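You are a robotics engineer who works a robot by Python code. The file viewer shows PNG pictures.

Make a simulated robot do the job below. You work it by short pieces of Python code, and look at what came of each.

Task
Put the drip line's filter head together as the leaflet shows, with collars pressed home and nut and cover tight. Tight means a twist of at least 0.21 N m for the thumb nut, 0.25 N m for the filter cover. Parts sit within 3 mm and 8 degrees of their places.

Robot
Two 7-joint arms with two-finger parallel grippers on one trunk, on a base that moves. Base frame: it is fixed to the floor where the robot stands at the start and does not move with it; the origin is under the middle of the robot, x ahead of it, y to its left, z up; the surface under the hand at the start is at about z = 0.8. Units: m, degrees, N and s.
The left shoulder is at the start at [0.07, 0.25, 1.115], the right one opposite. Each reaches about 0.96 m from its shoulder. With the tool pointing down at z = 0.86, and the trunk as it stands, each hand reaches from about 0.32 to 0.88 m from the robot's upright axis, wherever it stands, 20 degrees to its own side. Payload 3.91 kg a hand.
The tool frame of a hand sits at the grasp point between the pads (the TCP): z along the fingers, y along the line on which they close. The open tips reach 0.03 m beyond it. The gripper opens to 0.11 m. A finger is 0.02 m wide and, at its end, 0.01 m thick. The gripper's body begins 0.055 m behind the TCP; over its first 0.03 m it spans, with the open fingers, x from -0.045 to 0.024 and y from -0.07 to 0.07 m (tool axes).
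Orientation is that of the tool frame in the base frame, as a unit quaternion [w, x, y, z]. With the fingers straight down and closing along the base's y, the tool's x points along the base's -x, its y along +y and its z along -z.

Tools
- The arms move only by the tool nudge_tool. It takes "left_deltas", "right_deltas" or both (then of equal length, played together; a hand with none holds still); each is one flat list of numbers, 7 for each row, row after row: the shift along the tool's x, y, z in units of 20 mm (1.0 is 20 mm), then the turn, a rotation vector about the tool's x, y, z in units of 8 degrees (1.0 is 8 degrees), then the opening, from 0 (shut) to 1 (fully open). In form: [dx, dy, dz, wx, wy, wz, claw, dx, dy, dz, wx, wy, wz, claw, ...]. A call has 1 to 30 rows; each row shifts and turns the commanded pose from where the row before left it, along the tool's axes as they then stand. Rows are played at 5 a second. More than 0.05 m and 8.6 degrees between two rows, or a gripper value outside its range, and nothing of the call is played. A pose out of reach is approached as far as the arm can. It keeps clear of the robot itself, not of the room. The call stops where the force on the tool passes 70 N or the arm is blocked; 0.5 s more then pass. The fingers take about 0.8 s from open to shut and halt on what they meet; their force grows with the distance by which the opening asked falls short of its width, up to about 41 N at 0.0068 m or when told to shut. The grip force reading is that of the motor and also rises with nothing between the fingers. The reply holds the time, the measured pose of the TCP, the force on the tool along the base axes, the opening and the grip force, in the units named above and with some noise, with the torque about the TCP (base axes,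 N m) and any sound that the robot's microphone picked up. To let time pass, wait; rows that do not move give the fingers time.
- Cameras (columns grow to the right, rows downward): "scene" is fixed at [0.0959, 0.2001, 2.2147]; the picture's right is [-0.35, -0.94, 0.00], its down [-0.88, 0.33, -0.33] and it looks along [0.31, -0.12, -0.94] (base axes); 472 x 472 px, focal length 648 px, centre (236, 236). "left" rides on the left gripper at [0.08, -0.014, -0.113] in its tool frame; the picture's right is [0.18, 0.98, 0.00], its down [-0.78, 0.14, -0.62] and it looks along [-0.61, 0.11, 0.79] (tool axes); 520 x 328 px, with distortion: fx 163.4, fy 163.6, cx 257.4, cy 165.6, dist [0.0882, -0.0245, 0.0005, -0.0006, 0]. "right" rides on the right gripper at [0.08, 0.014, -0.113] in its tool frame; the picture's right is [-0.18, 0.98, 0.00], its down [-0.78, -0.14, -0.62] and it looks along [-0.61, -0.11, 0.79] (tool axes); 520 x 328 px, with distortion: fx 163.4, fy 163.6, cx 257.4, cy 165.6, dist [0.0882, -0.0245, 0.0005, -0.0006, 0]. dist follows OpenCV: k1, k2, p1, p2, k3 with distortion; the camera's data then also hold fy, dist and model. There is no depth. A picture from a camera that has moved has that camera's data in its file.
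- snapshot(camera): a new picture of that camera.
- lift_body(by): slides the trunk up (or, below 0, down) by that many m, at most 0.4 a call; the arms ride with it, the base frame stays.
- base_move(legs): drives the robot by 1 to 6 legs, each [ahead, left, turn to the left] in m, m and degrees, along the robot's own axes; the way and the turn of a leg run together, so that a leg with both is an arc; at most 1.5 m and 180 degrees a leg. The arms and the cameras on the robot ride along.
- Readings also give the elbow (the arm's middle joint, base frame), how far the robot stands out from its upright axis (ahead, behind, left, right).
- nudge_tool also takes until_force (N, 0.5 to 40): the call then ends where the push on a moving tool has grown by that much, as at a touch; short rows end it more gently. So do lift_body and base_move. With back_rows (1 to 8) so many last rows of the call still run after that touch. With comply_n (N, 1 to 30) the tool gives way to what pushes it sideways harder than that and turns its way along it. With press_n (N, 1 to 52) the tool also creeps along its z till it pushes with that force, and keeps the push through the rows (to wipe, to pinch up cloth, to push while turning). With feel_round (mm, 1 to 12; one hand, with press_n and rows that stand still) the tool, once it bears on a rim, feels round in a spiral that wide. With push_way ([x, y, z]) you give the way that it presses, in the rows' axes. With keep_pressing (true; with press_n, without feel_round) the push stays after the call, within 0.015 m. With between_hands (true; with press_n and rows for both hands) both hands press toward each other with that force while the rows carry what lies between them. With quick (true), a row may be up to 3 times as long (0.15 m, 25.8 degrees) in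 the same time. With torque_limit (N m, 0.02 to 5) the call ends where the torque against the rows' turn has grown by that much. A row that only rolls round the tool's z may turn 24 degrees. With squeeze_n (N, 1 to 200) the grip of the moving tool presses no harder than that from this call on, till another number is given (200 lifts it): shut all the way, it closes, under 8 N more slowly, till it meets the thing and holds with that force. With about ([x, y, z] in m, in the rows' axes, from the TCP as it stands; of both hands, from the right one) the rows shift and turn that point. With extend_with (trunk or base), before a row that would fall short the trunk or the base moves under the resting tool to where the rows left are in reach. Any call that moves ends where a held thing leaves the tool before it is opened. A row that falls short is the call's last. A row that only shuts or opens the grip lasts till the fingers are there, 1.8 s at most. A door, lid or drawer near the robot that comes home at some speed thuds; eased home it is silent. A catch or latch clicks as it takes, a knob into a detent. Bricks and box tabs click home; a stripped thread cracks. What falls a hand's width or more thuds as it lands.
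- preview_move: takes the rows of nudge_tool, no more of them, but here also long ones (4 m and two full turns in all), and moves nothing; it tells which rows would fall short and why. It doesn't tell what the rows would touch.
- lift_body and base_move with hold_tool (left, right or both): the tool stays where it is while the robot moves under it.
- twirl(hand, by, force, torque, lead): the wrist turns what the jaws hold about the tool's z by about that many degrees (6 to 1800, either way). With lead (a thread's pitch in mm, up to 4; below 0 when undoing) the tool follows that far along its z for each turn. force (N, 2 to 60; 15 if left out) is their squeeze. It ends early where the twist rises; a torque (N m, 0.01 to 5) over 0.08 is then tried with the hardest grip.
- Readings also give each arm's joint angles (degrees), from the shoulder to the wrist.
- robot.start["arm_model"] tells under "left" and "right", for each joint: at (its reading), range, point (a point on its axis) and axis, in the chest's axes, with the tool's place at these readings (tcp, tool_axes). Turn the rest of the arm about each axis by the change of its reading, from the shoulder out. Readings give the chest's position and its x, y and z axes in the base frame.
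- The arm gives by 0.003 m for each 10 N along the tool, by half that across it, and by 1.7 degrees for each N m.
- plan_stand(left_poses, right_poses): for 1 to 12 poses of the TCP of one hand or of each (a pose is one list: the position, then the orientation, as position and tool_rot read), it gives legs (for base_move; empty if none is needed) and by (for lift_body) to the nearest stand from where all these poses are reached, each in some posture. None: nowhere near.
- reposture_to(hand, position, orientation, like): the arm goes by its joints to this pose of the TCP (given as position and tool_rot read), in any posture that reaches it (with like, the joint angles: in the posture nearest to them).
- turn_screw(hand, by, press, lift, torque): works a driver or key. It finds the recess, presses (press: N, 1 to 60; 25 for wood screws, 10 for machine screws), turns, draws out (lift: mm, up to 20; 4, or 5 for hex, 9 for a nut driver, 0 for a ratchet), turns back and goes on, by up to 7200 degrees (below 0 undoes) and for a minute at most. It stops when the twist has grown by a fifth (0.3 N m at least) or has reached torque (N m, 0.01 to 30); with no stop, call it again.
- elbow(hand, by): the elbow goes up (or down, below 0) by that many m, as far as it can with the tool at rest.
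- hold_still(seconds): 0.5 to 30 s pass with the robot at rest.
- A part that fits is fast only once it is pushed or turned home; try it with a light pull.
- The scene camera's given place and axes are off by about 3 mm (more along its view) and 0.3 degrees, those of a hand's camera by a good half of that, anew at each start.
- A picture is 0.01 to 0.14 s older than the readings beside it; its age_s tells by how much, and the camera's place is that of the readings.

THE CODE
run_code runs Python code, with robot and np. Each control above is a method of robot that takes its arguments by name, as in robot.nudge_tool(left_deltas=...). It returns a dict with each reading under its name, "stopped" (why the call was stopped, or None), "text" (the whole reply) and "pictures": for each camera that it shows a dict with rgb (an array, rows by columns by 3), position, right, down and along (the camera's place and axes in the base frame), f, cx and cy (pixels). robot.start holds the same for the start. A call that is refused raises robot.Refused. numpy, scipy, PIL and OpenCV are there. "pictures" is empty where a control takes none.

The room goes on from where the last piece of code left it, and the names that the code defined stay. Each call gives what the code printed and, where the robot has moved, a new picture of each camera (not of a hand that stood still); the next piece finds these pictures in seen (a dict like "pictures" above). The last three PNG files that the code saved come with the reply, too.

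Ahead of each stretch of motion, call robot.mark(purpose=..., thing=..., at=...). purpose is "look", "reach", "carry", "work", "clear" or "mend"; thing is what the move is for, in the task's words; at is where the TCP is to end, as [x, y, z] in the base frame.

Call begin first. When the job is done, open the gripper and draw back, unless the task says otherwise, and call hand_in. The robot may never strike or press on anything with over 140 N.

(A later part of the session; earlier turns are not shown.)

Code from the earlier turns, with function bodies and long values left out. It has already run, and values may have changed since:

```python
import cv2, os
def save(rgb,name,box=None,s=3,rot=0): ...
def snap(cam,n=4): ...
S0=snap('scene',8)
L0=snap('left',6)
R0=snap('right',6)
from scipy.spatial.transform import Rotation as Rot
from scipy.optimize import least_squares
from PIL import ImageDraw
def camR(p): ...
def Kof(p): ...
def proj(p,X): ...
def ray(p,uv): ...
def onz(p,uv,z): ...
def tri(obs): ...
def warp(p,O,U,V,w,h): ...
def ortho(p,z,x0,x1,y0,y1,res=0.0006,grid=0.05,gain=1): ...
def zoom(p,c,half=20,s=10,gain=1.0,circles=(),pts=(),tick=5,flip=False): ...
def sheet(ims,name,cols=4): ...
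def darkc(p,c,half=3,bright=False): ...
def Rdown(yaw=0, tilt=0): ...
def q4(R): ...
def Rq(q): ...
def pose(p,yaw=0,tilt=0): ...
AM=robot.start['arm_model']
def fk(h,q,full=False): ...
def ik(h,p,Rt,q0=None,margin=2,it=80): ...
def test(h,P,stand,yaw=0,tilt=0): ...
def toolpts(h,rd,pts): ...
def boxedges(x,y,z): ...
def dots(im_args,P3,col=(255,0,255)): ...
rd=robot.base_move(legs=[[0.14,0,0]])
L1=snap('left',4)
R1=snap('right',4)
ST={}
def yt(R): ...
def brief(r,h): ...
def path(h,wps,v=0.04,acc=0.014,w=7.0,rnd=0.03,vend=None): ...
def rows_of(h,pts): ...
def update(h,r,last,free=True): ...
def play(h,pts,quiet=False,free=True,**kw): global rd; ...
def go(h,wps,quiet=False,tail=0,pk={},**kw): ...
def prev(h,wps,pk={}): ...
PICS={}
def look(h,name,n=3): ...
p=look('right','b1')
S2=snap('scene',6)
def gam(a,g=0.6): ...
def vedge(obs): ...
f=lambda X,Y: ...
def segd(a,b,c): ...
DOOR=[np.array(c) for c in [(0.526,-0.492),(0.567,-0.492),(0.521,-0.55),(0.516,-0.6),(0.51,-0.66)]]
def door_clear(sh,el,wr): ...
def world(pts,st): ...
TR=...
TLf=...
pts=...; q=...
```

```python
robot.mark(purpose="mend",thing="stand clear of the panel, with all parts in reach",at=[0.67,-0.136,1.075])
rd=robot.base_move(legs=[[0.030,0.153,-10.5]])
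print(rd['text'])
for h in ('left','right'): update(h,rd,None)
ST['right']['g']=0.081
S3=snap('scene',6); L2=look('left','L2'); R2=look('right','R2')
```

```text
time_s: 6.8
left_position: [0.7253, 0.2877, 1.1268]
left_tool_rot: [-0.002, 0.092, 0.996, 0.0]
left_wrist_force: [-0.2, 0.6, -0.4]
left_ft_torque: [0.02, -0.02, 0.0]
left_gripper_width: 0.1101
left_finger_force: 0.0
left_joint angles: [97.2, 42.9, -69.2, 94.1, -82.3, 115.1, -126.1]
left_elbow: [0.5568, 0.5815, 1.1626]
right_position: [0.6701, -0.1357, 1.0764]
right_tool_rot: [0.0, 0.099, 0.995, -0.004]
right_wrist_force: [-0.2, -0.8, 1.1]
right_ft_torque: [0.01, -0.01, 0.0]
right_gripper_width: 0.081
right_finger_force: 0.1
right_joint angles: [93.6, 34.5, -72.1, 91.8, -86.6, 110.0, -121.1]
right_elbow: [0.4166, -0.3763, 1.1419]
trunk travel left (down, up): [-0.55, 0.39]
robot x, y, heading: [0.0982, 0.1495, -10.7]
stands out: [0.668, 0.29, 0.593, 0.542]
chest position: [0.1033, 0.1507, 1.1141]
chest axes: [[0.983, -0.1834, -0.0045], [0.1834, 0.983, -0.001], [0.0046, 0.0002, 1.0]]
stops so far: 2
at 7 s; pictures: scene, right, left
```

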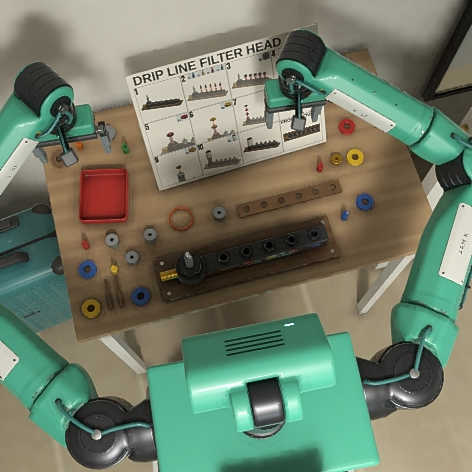

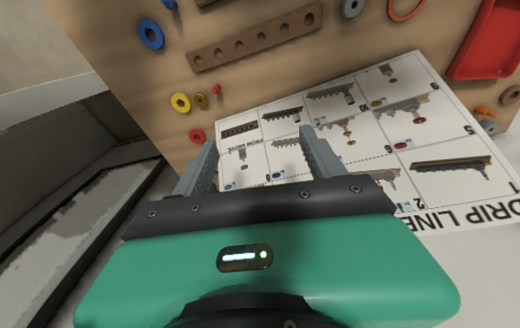

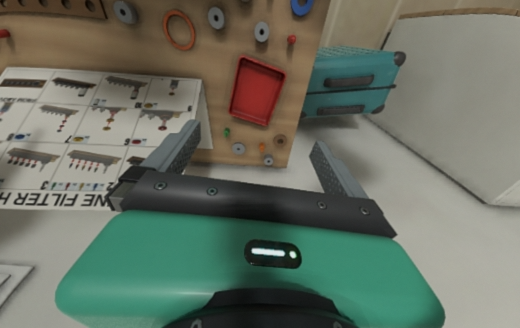

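```python
STAND=(0.0985,0.15,-10.55,0)
SH={h:world(np.array([AM[h]['point'][1]]),STAND)[0] for h in ('left','right')}
def worst_door(pts):
    m=9
    for p_,R_,g in pts:
        wr=p_-R_.apply([0,0,0.19]); sh=SH['right']; d=np.linalg.norm(wr-sh); a,b=0.4005,0.3706
        d=min(d,a+b-1e-4); u=(wr-sh)/np.linalg.norm(wr-sh); l=(a*a-b*b+d*d)/(2*d); r=np.sqrt(a*a-l*l)
        n=np.cross(u,[0,0,1.]); n/=np.linalg.norm(n)
        m=min(m,door_clear(sh,sh+l*u+r*n,wr))
    return round(m,3)
wp=[([0.511,-0.223,0.915],Rdown(-4.5),0.036)]
wd=worst_door(path('right',wp)); print(wd); assert wd>0.1
robot.mark(purpose="reach",thing="blue dripper",at=[0.511,-0.223,0.915])
go('right',wp)
p=look('right','b1')
save(p['rgb'],'a.png',(100,0,520,230),3.8,180)
```

```text
0.164
right: t=9.9 p=[0.51, -0.2243, 0.915] est=[ 0.5105 -0.2236  0.915 ] ytr=[-4.2, 0.1, 0.3] F=[-1.0, 0.1, -1.0] T=[-0.03, 0.02, 0.04] w=0.036 gf=0.0 q=[88.4, 63.9, -88.8, 123.3, -90.8, 89.9, -126.9]
    right joints allow a turn about the tool's z of: [300.0, -40.0]
at 10 s; pictures: scene, right, a.png
```

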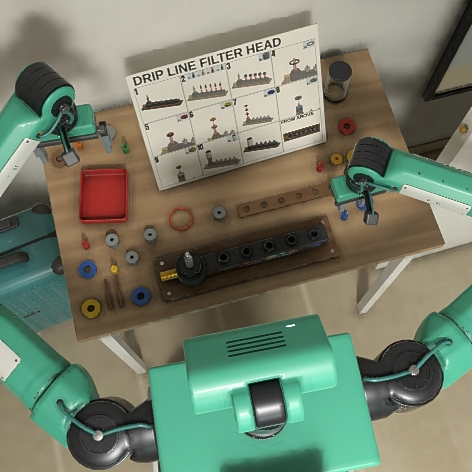

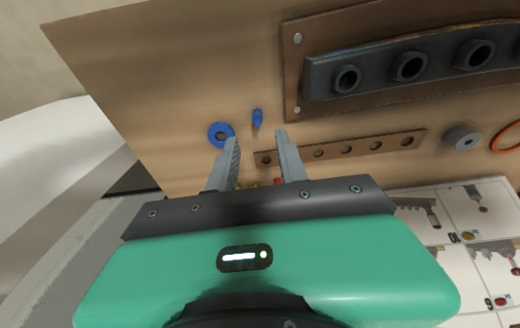

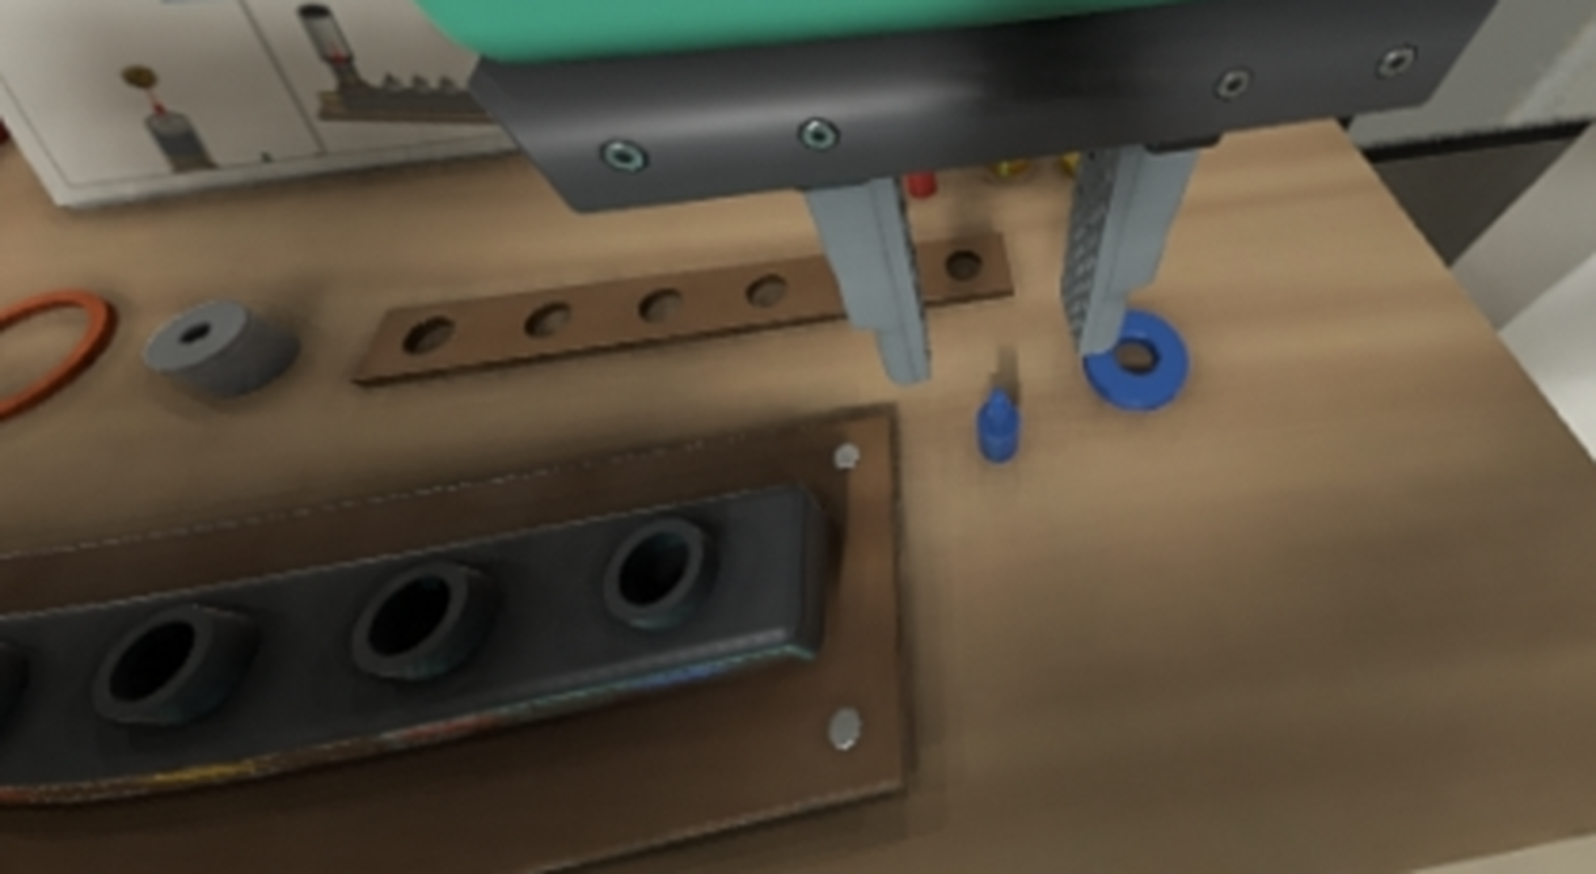

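```python
S4=snap('scene',8)
b1=PICS['b1']
for k in range(3):
    uv=darkc(b1,[(346,79),(411,67),(481,55)][k],8); 
    us=darkc(S4,[(314,234),(292,239.5),(269,245)][k],4)
    print(uv,us,*tri([(b1,uv),(S4,us)]))
sheet([zoom(b1,(257,125),(35,25),11,gain=1.4,flip=True),zoom(b1,(346,79),(35,25),11,gain=2.2,flip=True),zoom(b1,(480,55),(35,25),11,gain=2.2,flip=True),zoom(b1,(462,137),(35,25),11,gain=1.4,flip=True)],'a.png',2)
sheet([zoom(S4,(335,90),(35,25),11,gain=1.4),zoom(L2,(245,145),(35,25),11,gain=1.4,flip=True),zoom(R2,(485,115),(35,25),11,gain=1.4,flip=True),zoom(L2,(35,35),(35,25),11,gain=1.6,flip=True)],'b.png',2)
```

```text
[347.8521  77.0109] [314.2319 233.7303] [ 0.4832 -0.1304  0.8548] [array([-0.02, -1.21]), array([-0.15, -0.45])]
[411.6561  67.0044] [291.3374 239.3703] [ 0.4896 -0.078   0.8542] [array([ 0.31, -2.22]), array([-0.22, -0.76])]
[476.0242  57.262 ] [268.7024 244.7097] [ 0.4961 -0.0266  0.853 ] [array([ 0.52, -2.43]), array([-0.22, -0.82])]
at 10 s; pictures: a.png, b.png
```

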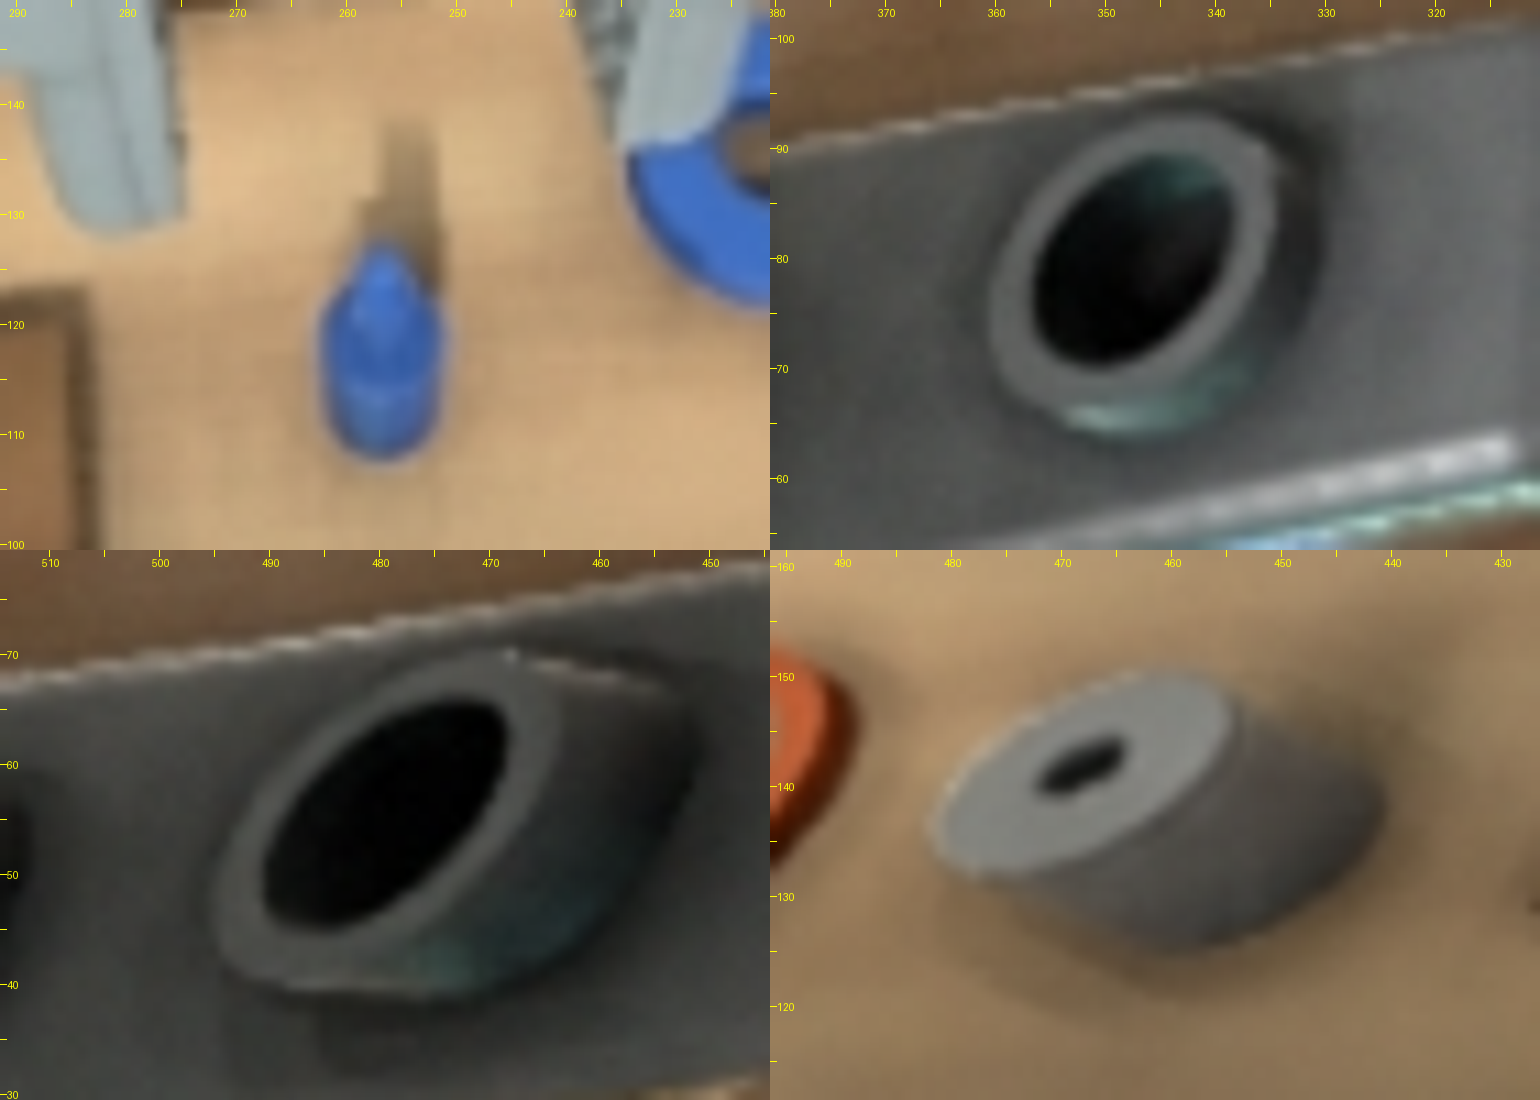

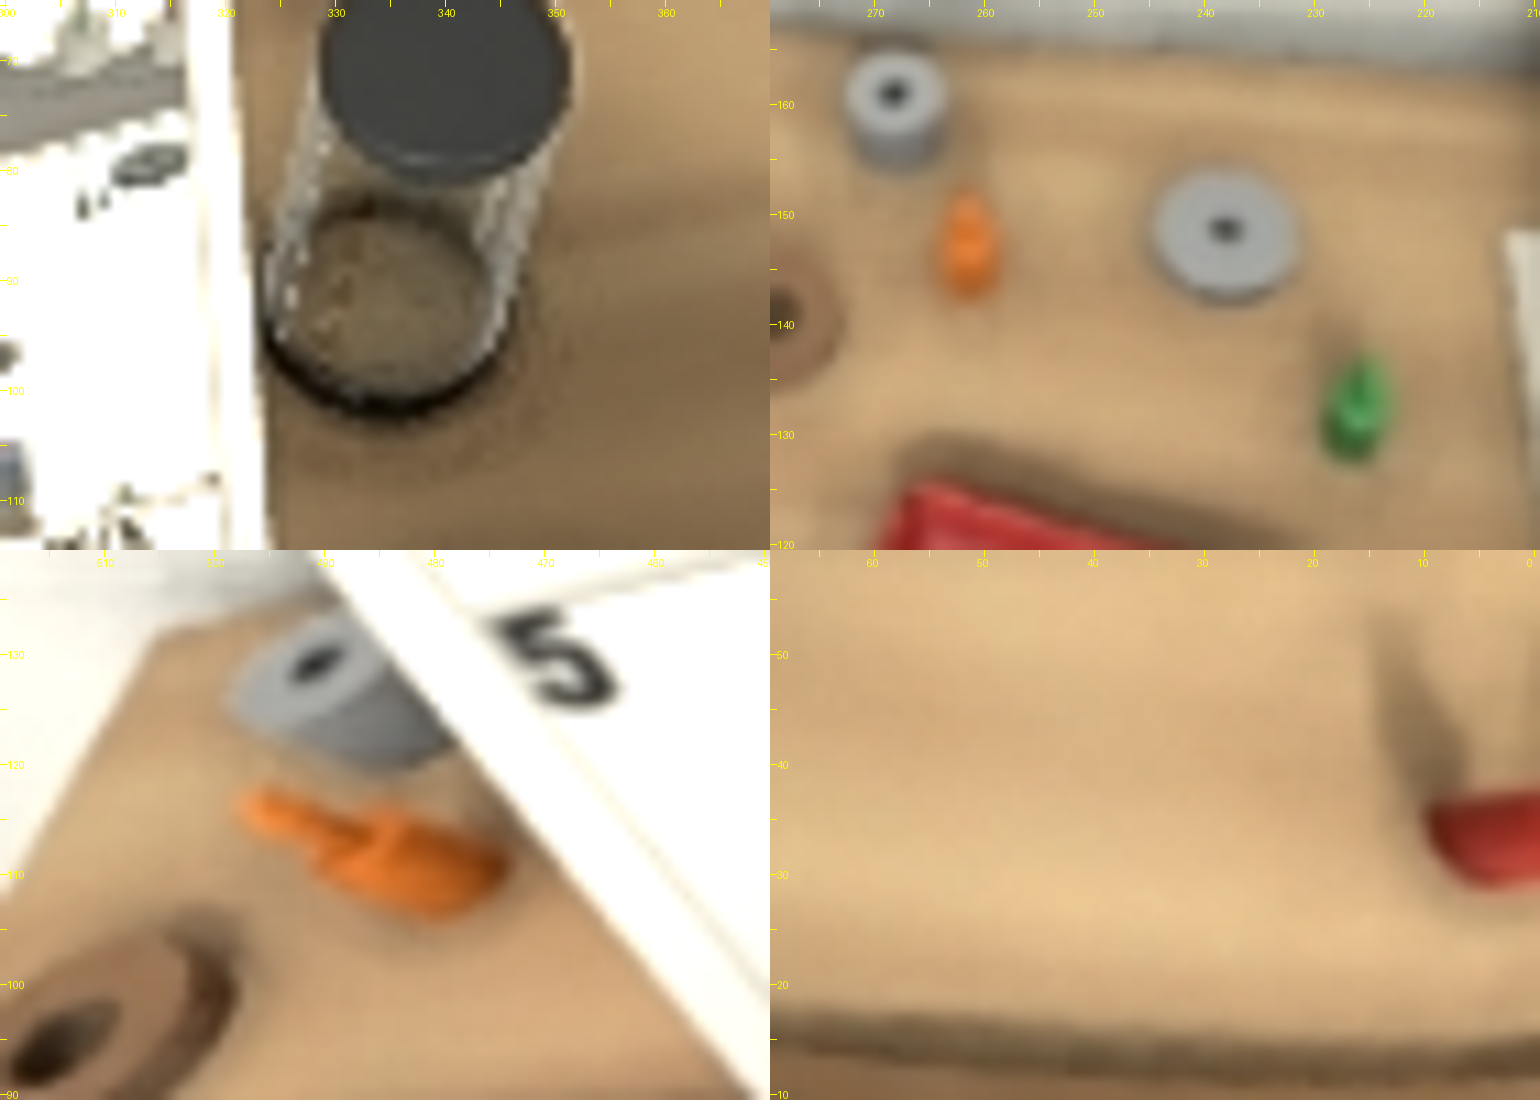

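```python
from scipy.ndimage import map_coordinates
def samp(img,uv): return np.stack([map_coordinates(img[...,k],[uv[...,1],uv[...,0]],order=3,mode='nearest',prefilter=False) for k in range(img.shape[2])],-1)
from scipy.ndimage import spline_filter
def coef(p):
    if '_c' not in p: p['_c']=np.stack([spline_filter(np.asarray(p['rgb'],float)[...,k],3) for k in range(3)],-1)
    return p['_c']
CH={'dark':[1/3,1/3,1/3],'bright':[-1/3,-1/3,-1/3],'blue':[1,0,-1],'red':[-1,1.4,-0.2],'yellow':[-0.4,-0.6,1.3],'green':[1,-1,0],'grey':[1,-0.3,-1.3]}
def edges(p,c,pol,rng=2.5,n=48,arc=None):
    """pol: name in CH (value rises outward), '-name' for the inverse, or 'any'."""
    t=np.linspace(0,2*np.pi,n,endpoint=False) if arc is None else np.radians(np.linspace(arc[0],arc[1],n))
    f=lambda r:proj(p,np.stack([c[0]+r*np.cos(t),c[1]+r*np.sin(t),c[2]+0*t],-1))
    a=f(c[3]); tg=proj(p,np.stack([c[0]+c[3]*np.cos(t+.01),c[1]+c[3]*np.sin(t+.01),c[2]+0*t],-1))-a
    nr=np.stack([tg[:,1],-tg[:,0]],-1); nr/=np.linalg.norm(nr,axis=1)[:,None]+1e-12; nr*=np.sign(((f(c[3]*1.1)-a)*nr).sum(1))[:,None]
    s=np.arange(-rng-0.5,rng+0.51,0.1); uv=a[:,None]+s[None,:,None]*nr[:,None]
    I=samp(coef(p),uv); D=I[:,10:]-I[:,:-10]; sc=s[5:-5]
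    G=np.linalg.norm(D,axis=2)/1.7 if pol=='any' else (D@np.array(CH[pol.lstrip('-')]))*(-1 if pol[0]=='-' else 1)
    k=G.argmax(1); g=G[np.arange(n),k]; Hh,Ww=p['rgb'].shape[:2]
    ok=(k>0)&(k<len(sc)-1)&(g>2.5)&(a[:,0]>2)&(a[:,0]<Ww-3)&(a[:,1]>2)&(a[:,1]<Hh-3)
    return (a+sc[k][:,None]*nr)[ok],g[ok]
def fitc(p,c,pol='any',rng=2.5,fixr=False,arc=None,it=3,mask=None):
    c=np.array(c,float)
    for i in range(it):
        uv,g=edges(p,c,pol,rng if i==0 else min(rng,1.5),arc=arc)
        if mask is not None and len(uv): m=mask(uv); uv,g=uv[m],g[m]
        if len(uv)<8: return None
        X=np.array([onz(p,u,c[2])[:2] for u in uv]); px=np.linalg.norm(c[:3]-p['position'])/p['f']; w=np.sqrt(np.minimum(g/np.median(g),1.2))
        res=lambda v:w*(np.linalg.norm(X-v[:2],axis=1)-(c[3] if fixr else v[2]))/px
        o=least_squares(res,np.r_[c[:2],c[3]][:2 if fixr else 3],loss='cauchy',f_scale=0.3,x_scale=1e-3)
        c[:2]=o.x[:2]
        if not fixr: c[3]=o.x[2]
    e=res(o.x); return c,float(np.median(abs(e))),int((abs(e)<0.5).sum())
dirm=np.array([np.sin(np.radians(-4.5)),-np.cos(np.radians(-4.5))])
F={}
for k in range(5): F['port%d'%(k+1)]=([*(np.array([0.503,0.0785])+k*0.0525*dirm),0.853,0.0075],'dark')
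for n,c in dict(cA=(0.643,0.2986),cB=(0.6242,0.2131),cC=(0.5855,0.2681),cD=(0.619,0.0462),cE=(0.956,0.3237)).items(): F[n]=([*c,0.818,0.0148],'grey')
F['grey']=([0.9176,0.2303,0.806,0.02],'grey')
for n,c in dict(b1=(0.528,-0.2835),b2=(0.599,0.372),b3=(0.498,0.278)).items(): F[n]=([*c,0.807,0.0075],'-blue')
for n,c in dict(y1=(0.643,-0.31),y2=(0.509,0.39)).items(): F[n]=([*c,0.807,0.0075],'dark')
F['r1']=([0.725,-0.324,0.807,0.0075],'-red'); F['nut']=([0.6532,-0.2654,0.81,0.0035],'dark')
for n,c in dict(s1=(0.55,0.209),s2=(0.478,0.216),s3=(0.515,-0.170),s4=(0.443,-0.163)).items(): F[n]=([*c,0.811,0.004],'bright')
VIEWS={'S4':S4,'L0':L0,'L1':L1,'L2':L2,'R0':R0,'R1':R1,'R2':R2,'b1':b1}
ims=[]
for vn in ('S4','b1','L0'):
    v=VIEWS[vn]
    for n,(c,pol) in F.items():
        u=proj(v,c[:3])
        if not(3<u[0]<v['rgb'].shape[1]-3 and 3<u[1]<v['rgb'].shape[0]-3): continue
        o=fitc(v,c,pol,rng=3)
        if o is None: print(vn,n,None); continue
        print(vn,n,o[0],round(o[1],2),o[2])
        im=zoom(v,o[0][:3],16,5,gain=1.4,circles=[o[0]],tick=0); ImageDraw.Draw(im).text((2,2),vn+' '+n); ims.append(im)
sheet(ims,'a.png',10)
```

```text
S4 port1 [0.5037 0.0778 0.853  0.0076] 0.08 48
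S4 port2 [0.4987 0.0258 0.853  0.0076] 0.08 45
S4 port3 [ 0.494  -0.0263  0.853   0.0075] 0.08 44
S4 port4 [ 0.4893 -0.0782  0.853   0.0076] 0.05 48
S4 port5 [ 0.4839 -0.1304  0.853   0.0074] 0.12 37
S4 cA [0.6424 0.2983 0.818  0.0143] 0.07 48
S4 cB [0.6239 0.2131 0.818  0.0142] 0.07 48
S4 cC [0.5868 0.2681 0.818  0.0143] 0.1 48
S4 cD [0.6188 0.0466 0.818  0.0142] 0.11 46
S4 cE [0.96   0.3243 0.818  0.0124] 0.27 24
S4 grey [0.915  0.2313 0.806  0.0214] 0.19 30
S4 b1 [ 0.5318 -0.2842  0.807   0.0127] 0.39 16
S4 b2 [0.5981 0.3711 0.807  0.0078] 0.08 48
S4 b3 [0.497  0.278  0.807  0.0075] 0.11 48
S4 y1 [ 0.6447 -0.3112  0.807   0.0086] 0.26 25
S4 y2 [0.509  0.3892 0.807  0.0082] 0.12 48
S4 r1 [ 0.7265 -0.3239  0.807   0.0058] 0.1 48
S4 nut [ 0.6534 -0.2646  0.81    0.0038] 0.09 48
S4 s1 [0.5512 0.2095 0.811  0.0043] 0.07 48
S4 s2 [0.4792 0.2164 0.811  0.004 ] 0.06 48
S4 s3 [ 0.5158 -0.1703  0.811   0.0045] 0.11 45
S4 s4 [ 0.4437 -0.1631  0.811   0.0042] 0.1 48
b1 port3 [ 0.4974 -0.0238  0.853   0.0079] 0.05 48
b1 port4 [ 0.4925 -0.0767  0.853   0.0079] 0.05 48
b1 port5 [ 0.4874 -0.1297  0.853   0.0079] 0.07 48
b1 cD [0.6242 0.0485 0.818  0.0147] 0.13 48
b1 grey None
b1 b1 [ 0.5301 -0.285   0.807   0.007 ] 0.2 44
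b1 y1 [ 0.6387 -0.3129  0.807   0.0079] 0.08 24
b1 r1 None
b1 nut [ 0.6469 -0.2653  0.81    0.0028] 0.21 33
b1 s3 [ 0.5188 -0.1718  0.811   0.0041] 0.08 48
b1 s4 [ 0.4466 -0.1647  0.811   0.0041] 0.05 48
L0 cA [0.6418 0.298  0.818  0.0146] 0.07 48
L0 cB [0.6231 0.213  0.818  0.0144] 0.12 48
L0 cC [0.5861 0.2682 0.818  0.0145] 0.06 48
L0 cD [0.6181 0.0464 0.818  0.0145] 0.05 48
L0 cE None
L0 grey [0.9107 0.2295 0.806  0.0183] 0.15 41
L0 b2 [0.5983 0.3708 0.807  0.0076] 0.05 48
L0 b3 [0.4976 0.2775 0.807  0.0081] 0.03 48
L0 y2 [0.5092 0.3892 0.807  0.0086] 0.07 48
L0 r1 [ 0.7234 -0.3183  0.807   0.0066] 0.08 44
L0 nut [ 0.6525 -0.2624  0.81    0.0037] 0.06 48
L0 s1 [0.5503 0.2096 0.811  0.0041] 0.07 48
L0 s2 [0.4788 0.2161 0.811  0.0038] 0.04 48
at 10 s; pictures: a.png
```

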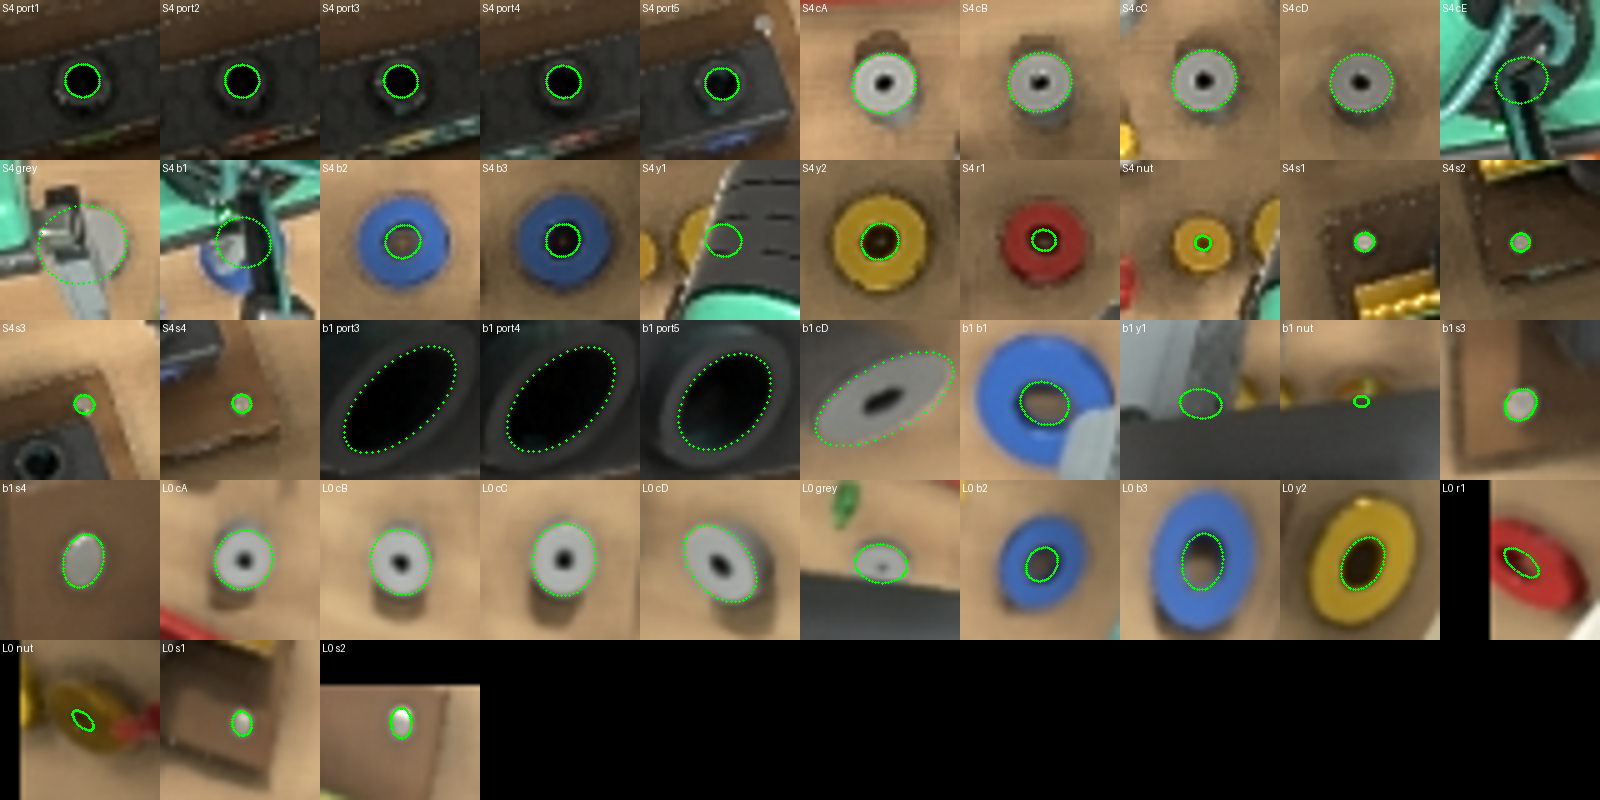

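```python
OBS={}
def hidden_by_hand(v,u):
    return False
def addobs(vn,names,rng=3,show=None,cam=None):
    v=VIEWS[vn]; vv=cam or v
    for n in names:
        c,pol=F[n]; u=proj(vv,c[:3])
        if not(6<u[0]<v['rgb'].shape[1]-6 and 6<u[1]<v['rgb'].shape[0]-6): continue
        o=fitc(vv,c,pol,rng=rng)
        if o is None or o[2]<36 or o[1]>0.2 or abs(o[0][3]-c[3])>0.0012: continue
        OBS[(vn,n)]=proj(vv,o[0][:3])
        if show is not None:
            im=zoom(vv,o[0][:3],16,5,gain=1.4,circles=[o[0]],tick=0); ImageDraw.Draw(im).text((2,2),vn+' '+n); show.append(im)
VIEWS['S0']=S0
for n,v in VIEWS.items(): v['cam']='scene' if n[0]=='S' else ('left' if n[0]=='L' else 'right')
ims=[]
good=['port1','port2','port3','port4','port5','cA','cB','cC','cD','b1','b2','b3','y1','y2','nut','s1','s2','s3','s4']
addobs('S0',good+['cE'],show=ims)
for vn in ('L0','L1','L2','R0','R1','R2'): addobs(vn,good+(['cE','grey'] if vn in('L1','L2') else []),show=ims)
addobs('b1',['port3','port4','port5','cD','s3','s4'],show=ims)
sheet(ims,'a.png',10)
CAL={c:np.zeros(6) for c in ('scene','left','right')}; VC={}
def corr(v,m=None,dv=None):
    m=CAL[v['cam']] if m is None else m; dv=np.zeros(6) if dv is None else dv
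    R0_=Rot.from_matrix(camR(v).T).as_matrix()
    Rn=Rot.from_rotvec(dv[3:]).as_matrix()@R0_@Rot.from_rotvec(m[3:]).as_matrix()
    q=dict(v); q['position']=v['position']+R0_@m[:3]+dv[:3]; q['right'],q['down'],q['along']=Rn.T; return q
def BA(verbose=True):
    global CAL,VC
    vns=sorted({a for a,b in OBS}); fns=sorted({b for a,b in OBS}); hv=[v for v in vns if VIEWS[v]['cam']!='scene']; cams=list(CAL)
    x0=np.r_[np.concatenate([CAL[c] for c in cams]),np.concatenate([VC.get(v,np.zeros(6)) for v in hv]),np.concatenate([F[f][0][:3] for f in fns])]
    by={v:[f for a,f in OBS if a==v] for v in vns}
    def unpack(x):
        return {c:x[6*i:6*i+6] for i,c in enumerate(cams)},{v:x[18+6*i:24+6*i] for i,v in enumerate(hv)},{f:x[18+6*len(hv)+3*i:][:3] for i,f in enumerate(fns)}
    def res(x):
        C,Vv,X=unpack(x); r=[]
        for v in vns:
            q=corr(VIEWS[v],C[VIEWS[v]['cam']],Vv.get(v)); e=(proj(q,np.array([X[f] for f in by[v]]))-np.array([OBS[(v,f)] for f in by[v]])).ravel()/0.15
            r.append(np.sign(e)*np.sqrt(8*(np.sqrt(1+e*e/4)-1)))
        for c in cams: r.append(C[c]/(np.r_[[0.003]*3,[0.005]*3] if c=='scene' else np.r_[[0.0015]*3,[0.004]*3]))
        for v in hv: r.append(Vv[v]/np.r_[[0.0007]*3,[0.002]*3])
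        for g in ('port','c','s'):
            z=np.array([X[f][2] for f in fns if f.startswith(g) and (g=='port' or len(f)==2)])
            if len(z)>1: r.append((z-z.mean())/0.0001)
        return np.concatenate(r)
    o=least_squares(res,x0,x_scale=1e-3); CAL,VC,X=unpack(o.x)
    sd=np.sqrt(np.diag(np.linalg.pinv(o.jac.T@o.jac))); Cs,Vs,Xs=unpack(sd)
    for f in fns: F[f]=([*X[f],F[f][0][3]],F[f][1])
    if verbose:
        print('chi2',2*o.cost,'n',2*len(OBS))
        for c in cams: print(c,'mm',(CAL[c][:3]*1e3).round(2),'deg',np.degrees(CAL[c][3:]).round(2),'sd',(Cs[c][:3]*1e3).round(1))
        for v in hv[-8:]: print(v,(VC[v][:3]*1e3).round(2),np.degrees(VC[v][3:]).round(2))
        for f in fns: print(f,X[f],(Xs[f]*1e3).round(1),sum(b==f for a,b in OBS))
def CV(vn): return corr(VIEWS[vn],None,VC.get(vn))
BA()
```

```text
chi2 29.44002561689328 n 118
scene mm [ 0.32 -1.12  2.17] deg [0.03 0.04 0.16] sd [2.5 2.5 2.4]
left mm [-0.83  0.36 -0.15] deg [-0.03 -0.08 -0.  ] sd [1.2 1.2 1.1]
right mm [ 0.48 -0.7  -0.68] deg [-0.12  0.09 -0.04] sd [1.2 1.3 1.2]
L0 [ 0.48 -0.25  0.4 ] [-0.07 -0.1  -0.11]
L1 [-0.01  0.3  -0.13] [0.03 0.06 0.05]
L2 [-0.43 -0.14 -0.2 ] [0.03 0.03 0.05]
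R0 [ 0.37 -0.41  0.75] [-0.07 -0.1   0.03]
R1 [-0.08  0.44 -0.23] [0.1  0.02 0.02]
R2 [0.3  0.42 0.15] [ 0.06 -0.06  0.  ]
b1 [-0.71 -0.31 -0.65] [-0.09  0.11 -0.03]
b1 [ 0.53   -0.2852  0.804 ] [1.5 1.5 2.1] 3
b2 [0.6009 0.369  0.8059] [1.7 1.5 2.2] 3
b3 [0.4995 0.276  0.8039] [1.5 1.3 2.1] 2
cA [0.6434 0.2957 0.8206] [1.5 1.4 1.6] 5
cB [0.6246 0.2108 0.8206] [1.4 1.3 1.6] 5
cC [0.5878 0.2658 0.8206] [1.5 1.3 1.6] 3
cD [0.6193 0.0447 0.8207] [1.4 1.2 1.6] 6
cE [0.9539 0.3205 0.8206] [2.1 1.7 1.6] 3
grey [0.9156 0.2264 0.8069] [3.4 1.6 4.5] 2
nut [ 0.6533 -0.2659  0.8112] [1.5 1.5 2.2] 5
port1 [0.5043 0.0762 0.856 ] [1.3 1.2 1.5] 1
port2 [0.4992 0.0242 0.856 ] [1.3 1.2 1.5] 1
port3 [ 0.4944 -0.0274  0.856 ] [1.3 1.2 1.5] 2
port4 [ 0.4896 -0.0792  0.856 ] [1.3 1.2 1.5] 2
port5 [ 0.4846 -0.1311  0.856 ] [1.3 1.2 1.5] 2
s1 [0.5525 0.2074 0.8109] [1.4 1.3 1.7] 3
s2 [0.4807 0.2142 0.8109] [1.5 1.3 1.7] 1
s3 [ 0.5172 -0.1717  0.8109] [1.4 1.3 1.7] 2
s4 [ 0.4451 -0.1647  0.8109] [1.4 1.3 1.7] 2
y1 [ 0.6439 -0.3112  0.8076] [1.6 1.9 3.2] 3
y2 [0.5114 0.3869 0.8081] [1.6 1.5 1.9] 3
at 10 s; pictures: a.png
```

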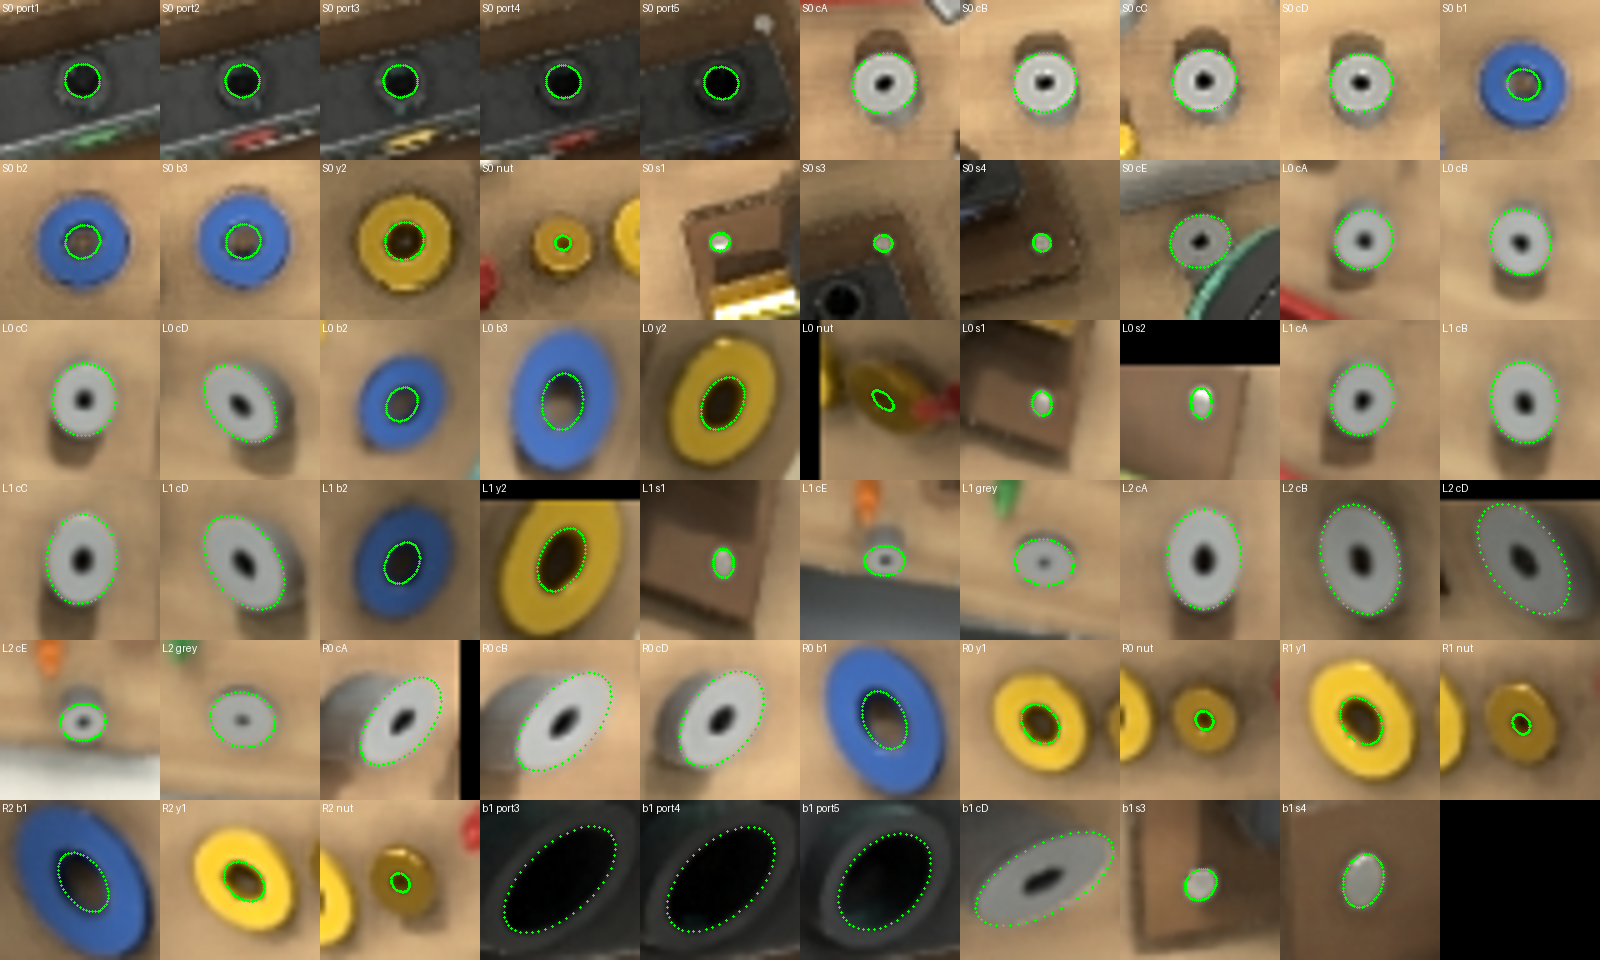

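```python
from scipy.ndimage import gaussian_filter
TT=np.linspace(0,2*np.pi,48,endpoint=False)
def ring3(c,r,ax=None):
    if ax is None: e1,e2=np.array([1.,0,0]),np.array([0,1.,0])
    else: e1=np.cross(ax,[0,1.,0]); e1/=np.linalg.norm(e1); e2=np.cross(ax,e1)
    return np.asarray(c)+r*(np.cos(TT)[:,None]*e1+np.sin(TT)[:,None]*e2)
def hull_sd(uv,G):
    h=cv2.convexHull(uv.astype(np.float32),returnPoints=False)[:,0]; h=uv[h]; e=np.roll(h,-1,0)-h; n=np.stack([e[:,1],-e[:,0]],1); n/=np.linalg.norm(n,axis=1)[:,None]+1e-12
    n*=np.sign(((h-h.mean(0))*n).sum(1))[:,None]
    return (G@n.T-(h*n).sum(1)).max(-1)
def sil(p,base,cyl,G,ax=None):
    a=np.array([0,0,1.]) if ax is None else ax
    return np.min([hull_sd(proj(p,np.vstack([ring3(base+a*z0,r,ax),ring3(base+a*z1,r,ax)])),G) for r,z0,z1 in cyl],0)
def chroma(rgb,col):
    a=np.asarray(rgb,float); s=a.sum(-1)+30; r,g,b=a[...,0]/s,a[...,1]/s,a[...,2]/s
    return {'blue':b-r,'red':r-1.6*g+0.2*b,'green':g-r,'yellow':g-1.6*b+0.0*r,'grey':b-r,'orange':r-g}[col]
def patch(p,base,cyl,col,pad=4):
    uv=proj(p,np.vstack([ring3(base+[0,0,z],r) for r,z0,z1 in cyl for z in (z0,z1)]))
    u0,v0=np.maximum(np.floor(uv.min(0)-pad).astype(int),0); u1,v1=np.minimum(np.ceil(uv.max(0)+pad).astype(int),[p['rgb'].shape[1],p['rgb'].shape[0]])
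    vv,uu=np.mgrid[v0:v1,u0:u1]; return np.stack([uu,vv],-1).astype(float),chroma(p['rgb'][v0:v1,u0:u1],col)
from scipy.special import erf
def silres(p,base,cyl,G,C,ax=None):
    m=0.5-0.5*erf(sil(p,base,cyl,G,ax)/1.0).ravel(); A=np.stack([m,1-m],1); k=np.linalg.lstsq(A,C.ravel(),rcond=None)[0]
    return (A@k-C.ravel())/max(np.ptp(C),1e-3)
def drawsil(p,base,cyl,half=20,s=8,gain=1.4,ax=None):
    a=np.array([0,0,1.]) if ax is None else ax
    return zoom(p,base+a*cyl[-1][2]/2,half,s,gain,circles=[(*(base+a*z),r) for r,z0,z1 in cyl for z in (z0,z1)],flip=p['cam']!='scene')
DR={'blue':(0.511,-0.2245),'redR':(0.6445,-0.2165),'green':(0.856,0.198),'yellow':(0.574,0.311),'redL':(0.654,0.358)}
jobs=[('blue','blue',['b1','S0']),('redR','red',['L0','R0','R2','S0']),('green','green',['L0','L1','L2','S0']),('yellow','yellow',['L0','L1','S0']),('redL','red',['L0','L1','L2','S0'])]
cyl0=[(0.007,0,0.02),(0.003,0.02,0.038)]
data=[(i,CV(vn),*patch(CV(vn),np.array([*DR[n],0.8]),cyl0,col)) for i,(n,col,vs) in enumerate(jobs) for vn in vs]
def rs(x):
    cyl=[(x[0],0,x[1]),(x[2],x[1],x[3])]
    return np.concatenate([silres(q,np.array([*x[5+2*i:7+2*i],x[4]]),cyl,G,C) for i,q,G,C in data])
x0=np.r_[0.007,0.02,0.003,0.038,0.8,np.concatenate([DR[j[0]] for j in jobs])]
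o=least_squares(rs,x0,x_scale=1e-3,diff_step=None,loss='soft_l1',f_scale=0.15,max_nfev=30); x=o.x; print(x)
cyl=[(x[0],0,x[1]),(x[2],x[1],x[3])]
for i,j in enumerate(jobs): DR[j[0]]=x[5+2*i:7+2*i]
sheet([drawsil(q,np.array([*x[5+2*i:7+2*i],x[4]]),cyl,16,8) for i,q,G,C in data],'a.png',6)
```

```text
[ 0.0071  0.0212  0.0029  0.0376  0.8003  0.5125 -0.2248  0.6461 -0.22    0.8567  0.1981  0.5759  0.3114  0.6556  0.3564]
at 10 s; pictures: a.png
```

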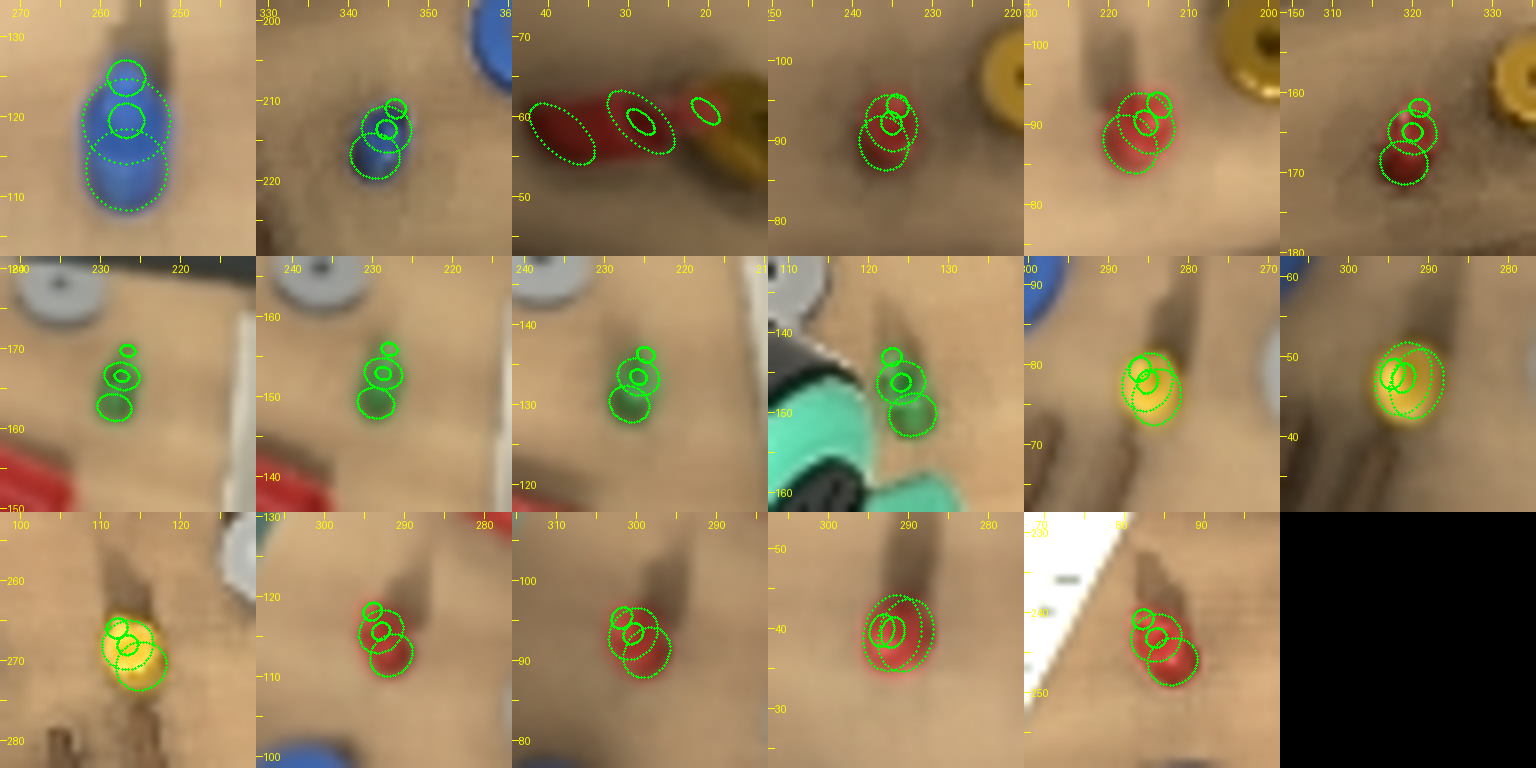

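```python
VIEWS['b1']=b1
def truepose(vn):
    v=VIEWS[vn]; dv=VC[vn]; Rv=Rot.from_rotvec(dv[3:])
    return v['position']+dv[:3]-Rv.apply(v['position']-v['tcp']), Rv*v['Rt']
def sync(vn):
    h=VIEWS[vn]['hand']; p_,R_=truepose(vn); print('sync',h,'shift mm',((p_-ST[h]['p'])*1e3).round(1),'ytr',[float(a) for a in yt(R_)]); ST[h]['p']=p_; ST[h]['R']=R_; ST[h]['n']=5
def view(h,name,n=3):
    p=look(h,name,n); p['cam']=h; VIEWS[name]=p; return p
sync('b1')
robot.mark(purpose="reach",thing="blue dripper",at=[*map(float,DR['blue']),0.842])
go('right',[([*DR['blue'],0.88],Rdown(-4.5),0.03),([*DR['blue'],0.842],None,None)],pk=dict(v=0.025,acc=0.01))
b2=view('right','b2')
ims=[]; addobs('b2',['port4','port5','s3','s4','cD'],show=ims,cam=CV('b2')); BA(False); sync('b2')
DCYL=[(0.007,0,0.0215),(0.003,0.0215,0.038)]
sheet([drawsil(CV('b2'),np.array([*DR['blue'],0.8003]),DCYL,40,9),zoom(b2,(257,150),40,9,1.4,flip=True)],'a.png')
```

```text
sync right shift mm [-1.4 -1.2 -0.8] ytr [-4.3, 0.0, 0.2]
right: t=11.4 p=[0.5149, -0.2235, 0.843] est=[ 0.513  -0.2246  0.8422] ytr=[-4.2, -0.3, -0.1] F=[0.0, -0.4, 0.5] T=[-0.01, 0.03, 0.02] w=0.0302 gf=0.0 q=[81.2, 62.5, -92.2, 121.3, -98.8, 83.8, -126.9]
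    right joints allow a turn about the tool's z of: [300.0, -40.0]
sync right shift mm [1.9 0.7 0. ] ytr [-4.3, -0.4, -0.1]
at 11 s; pictures: scene, right, a.png
```

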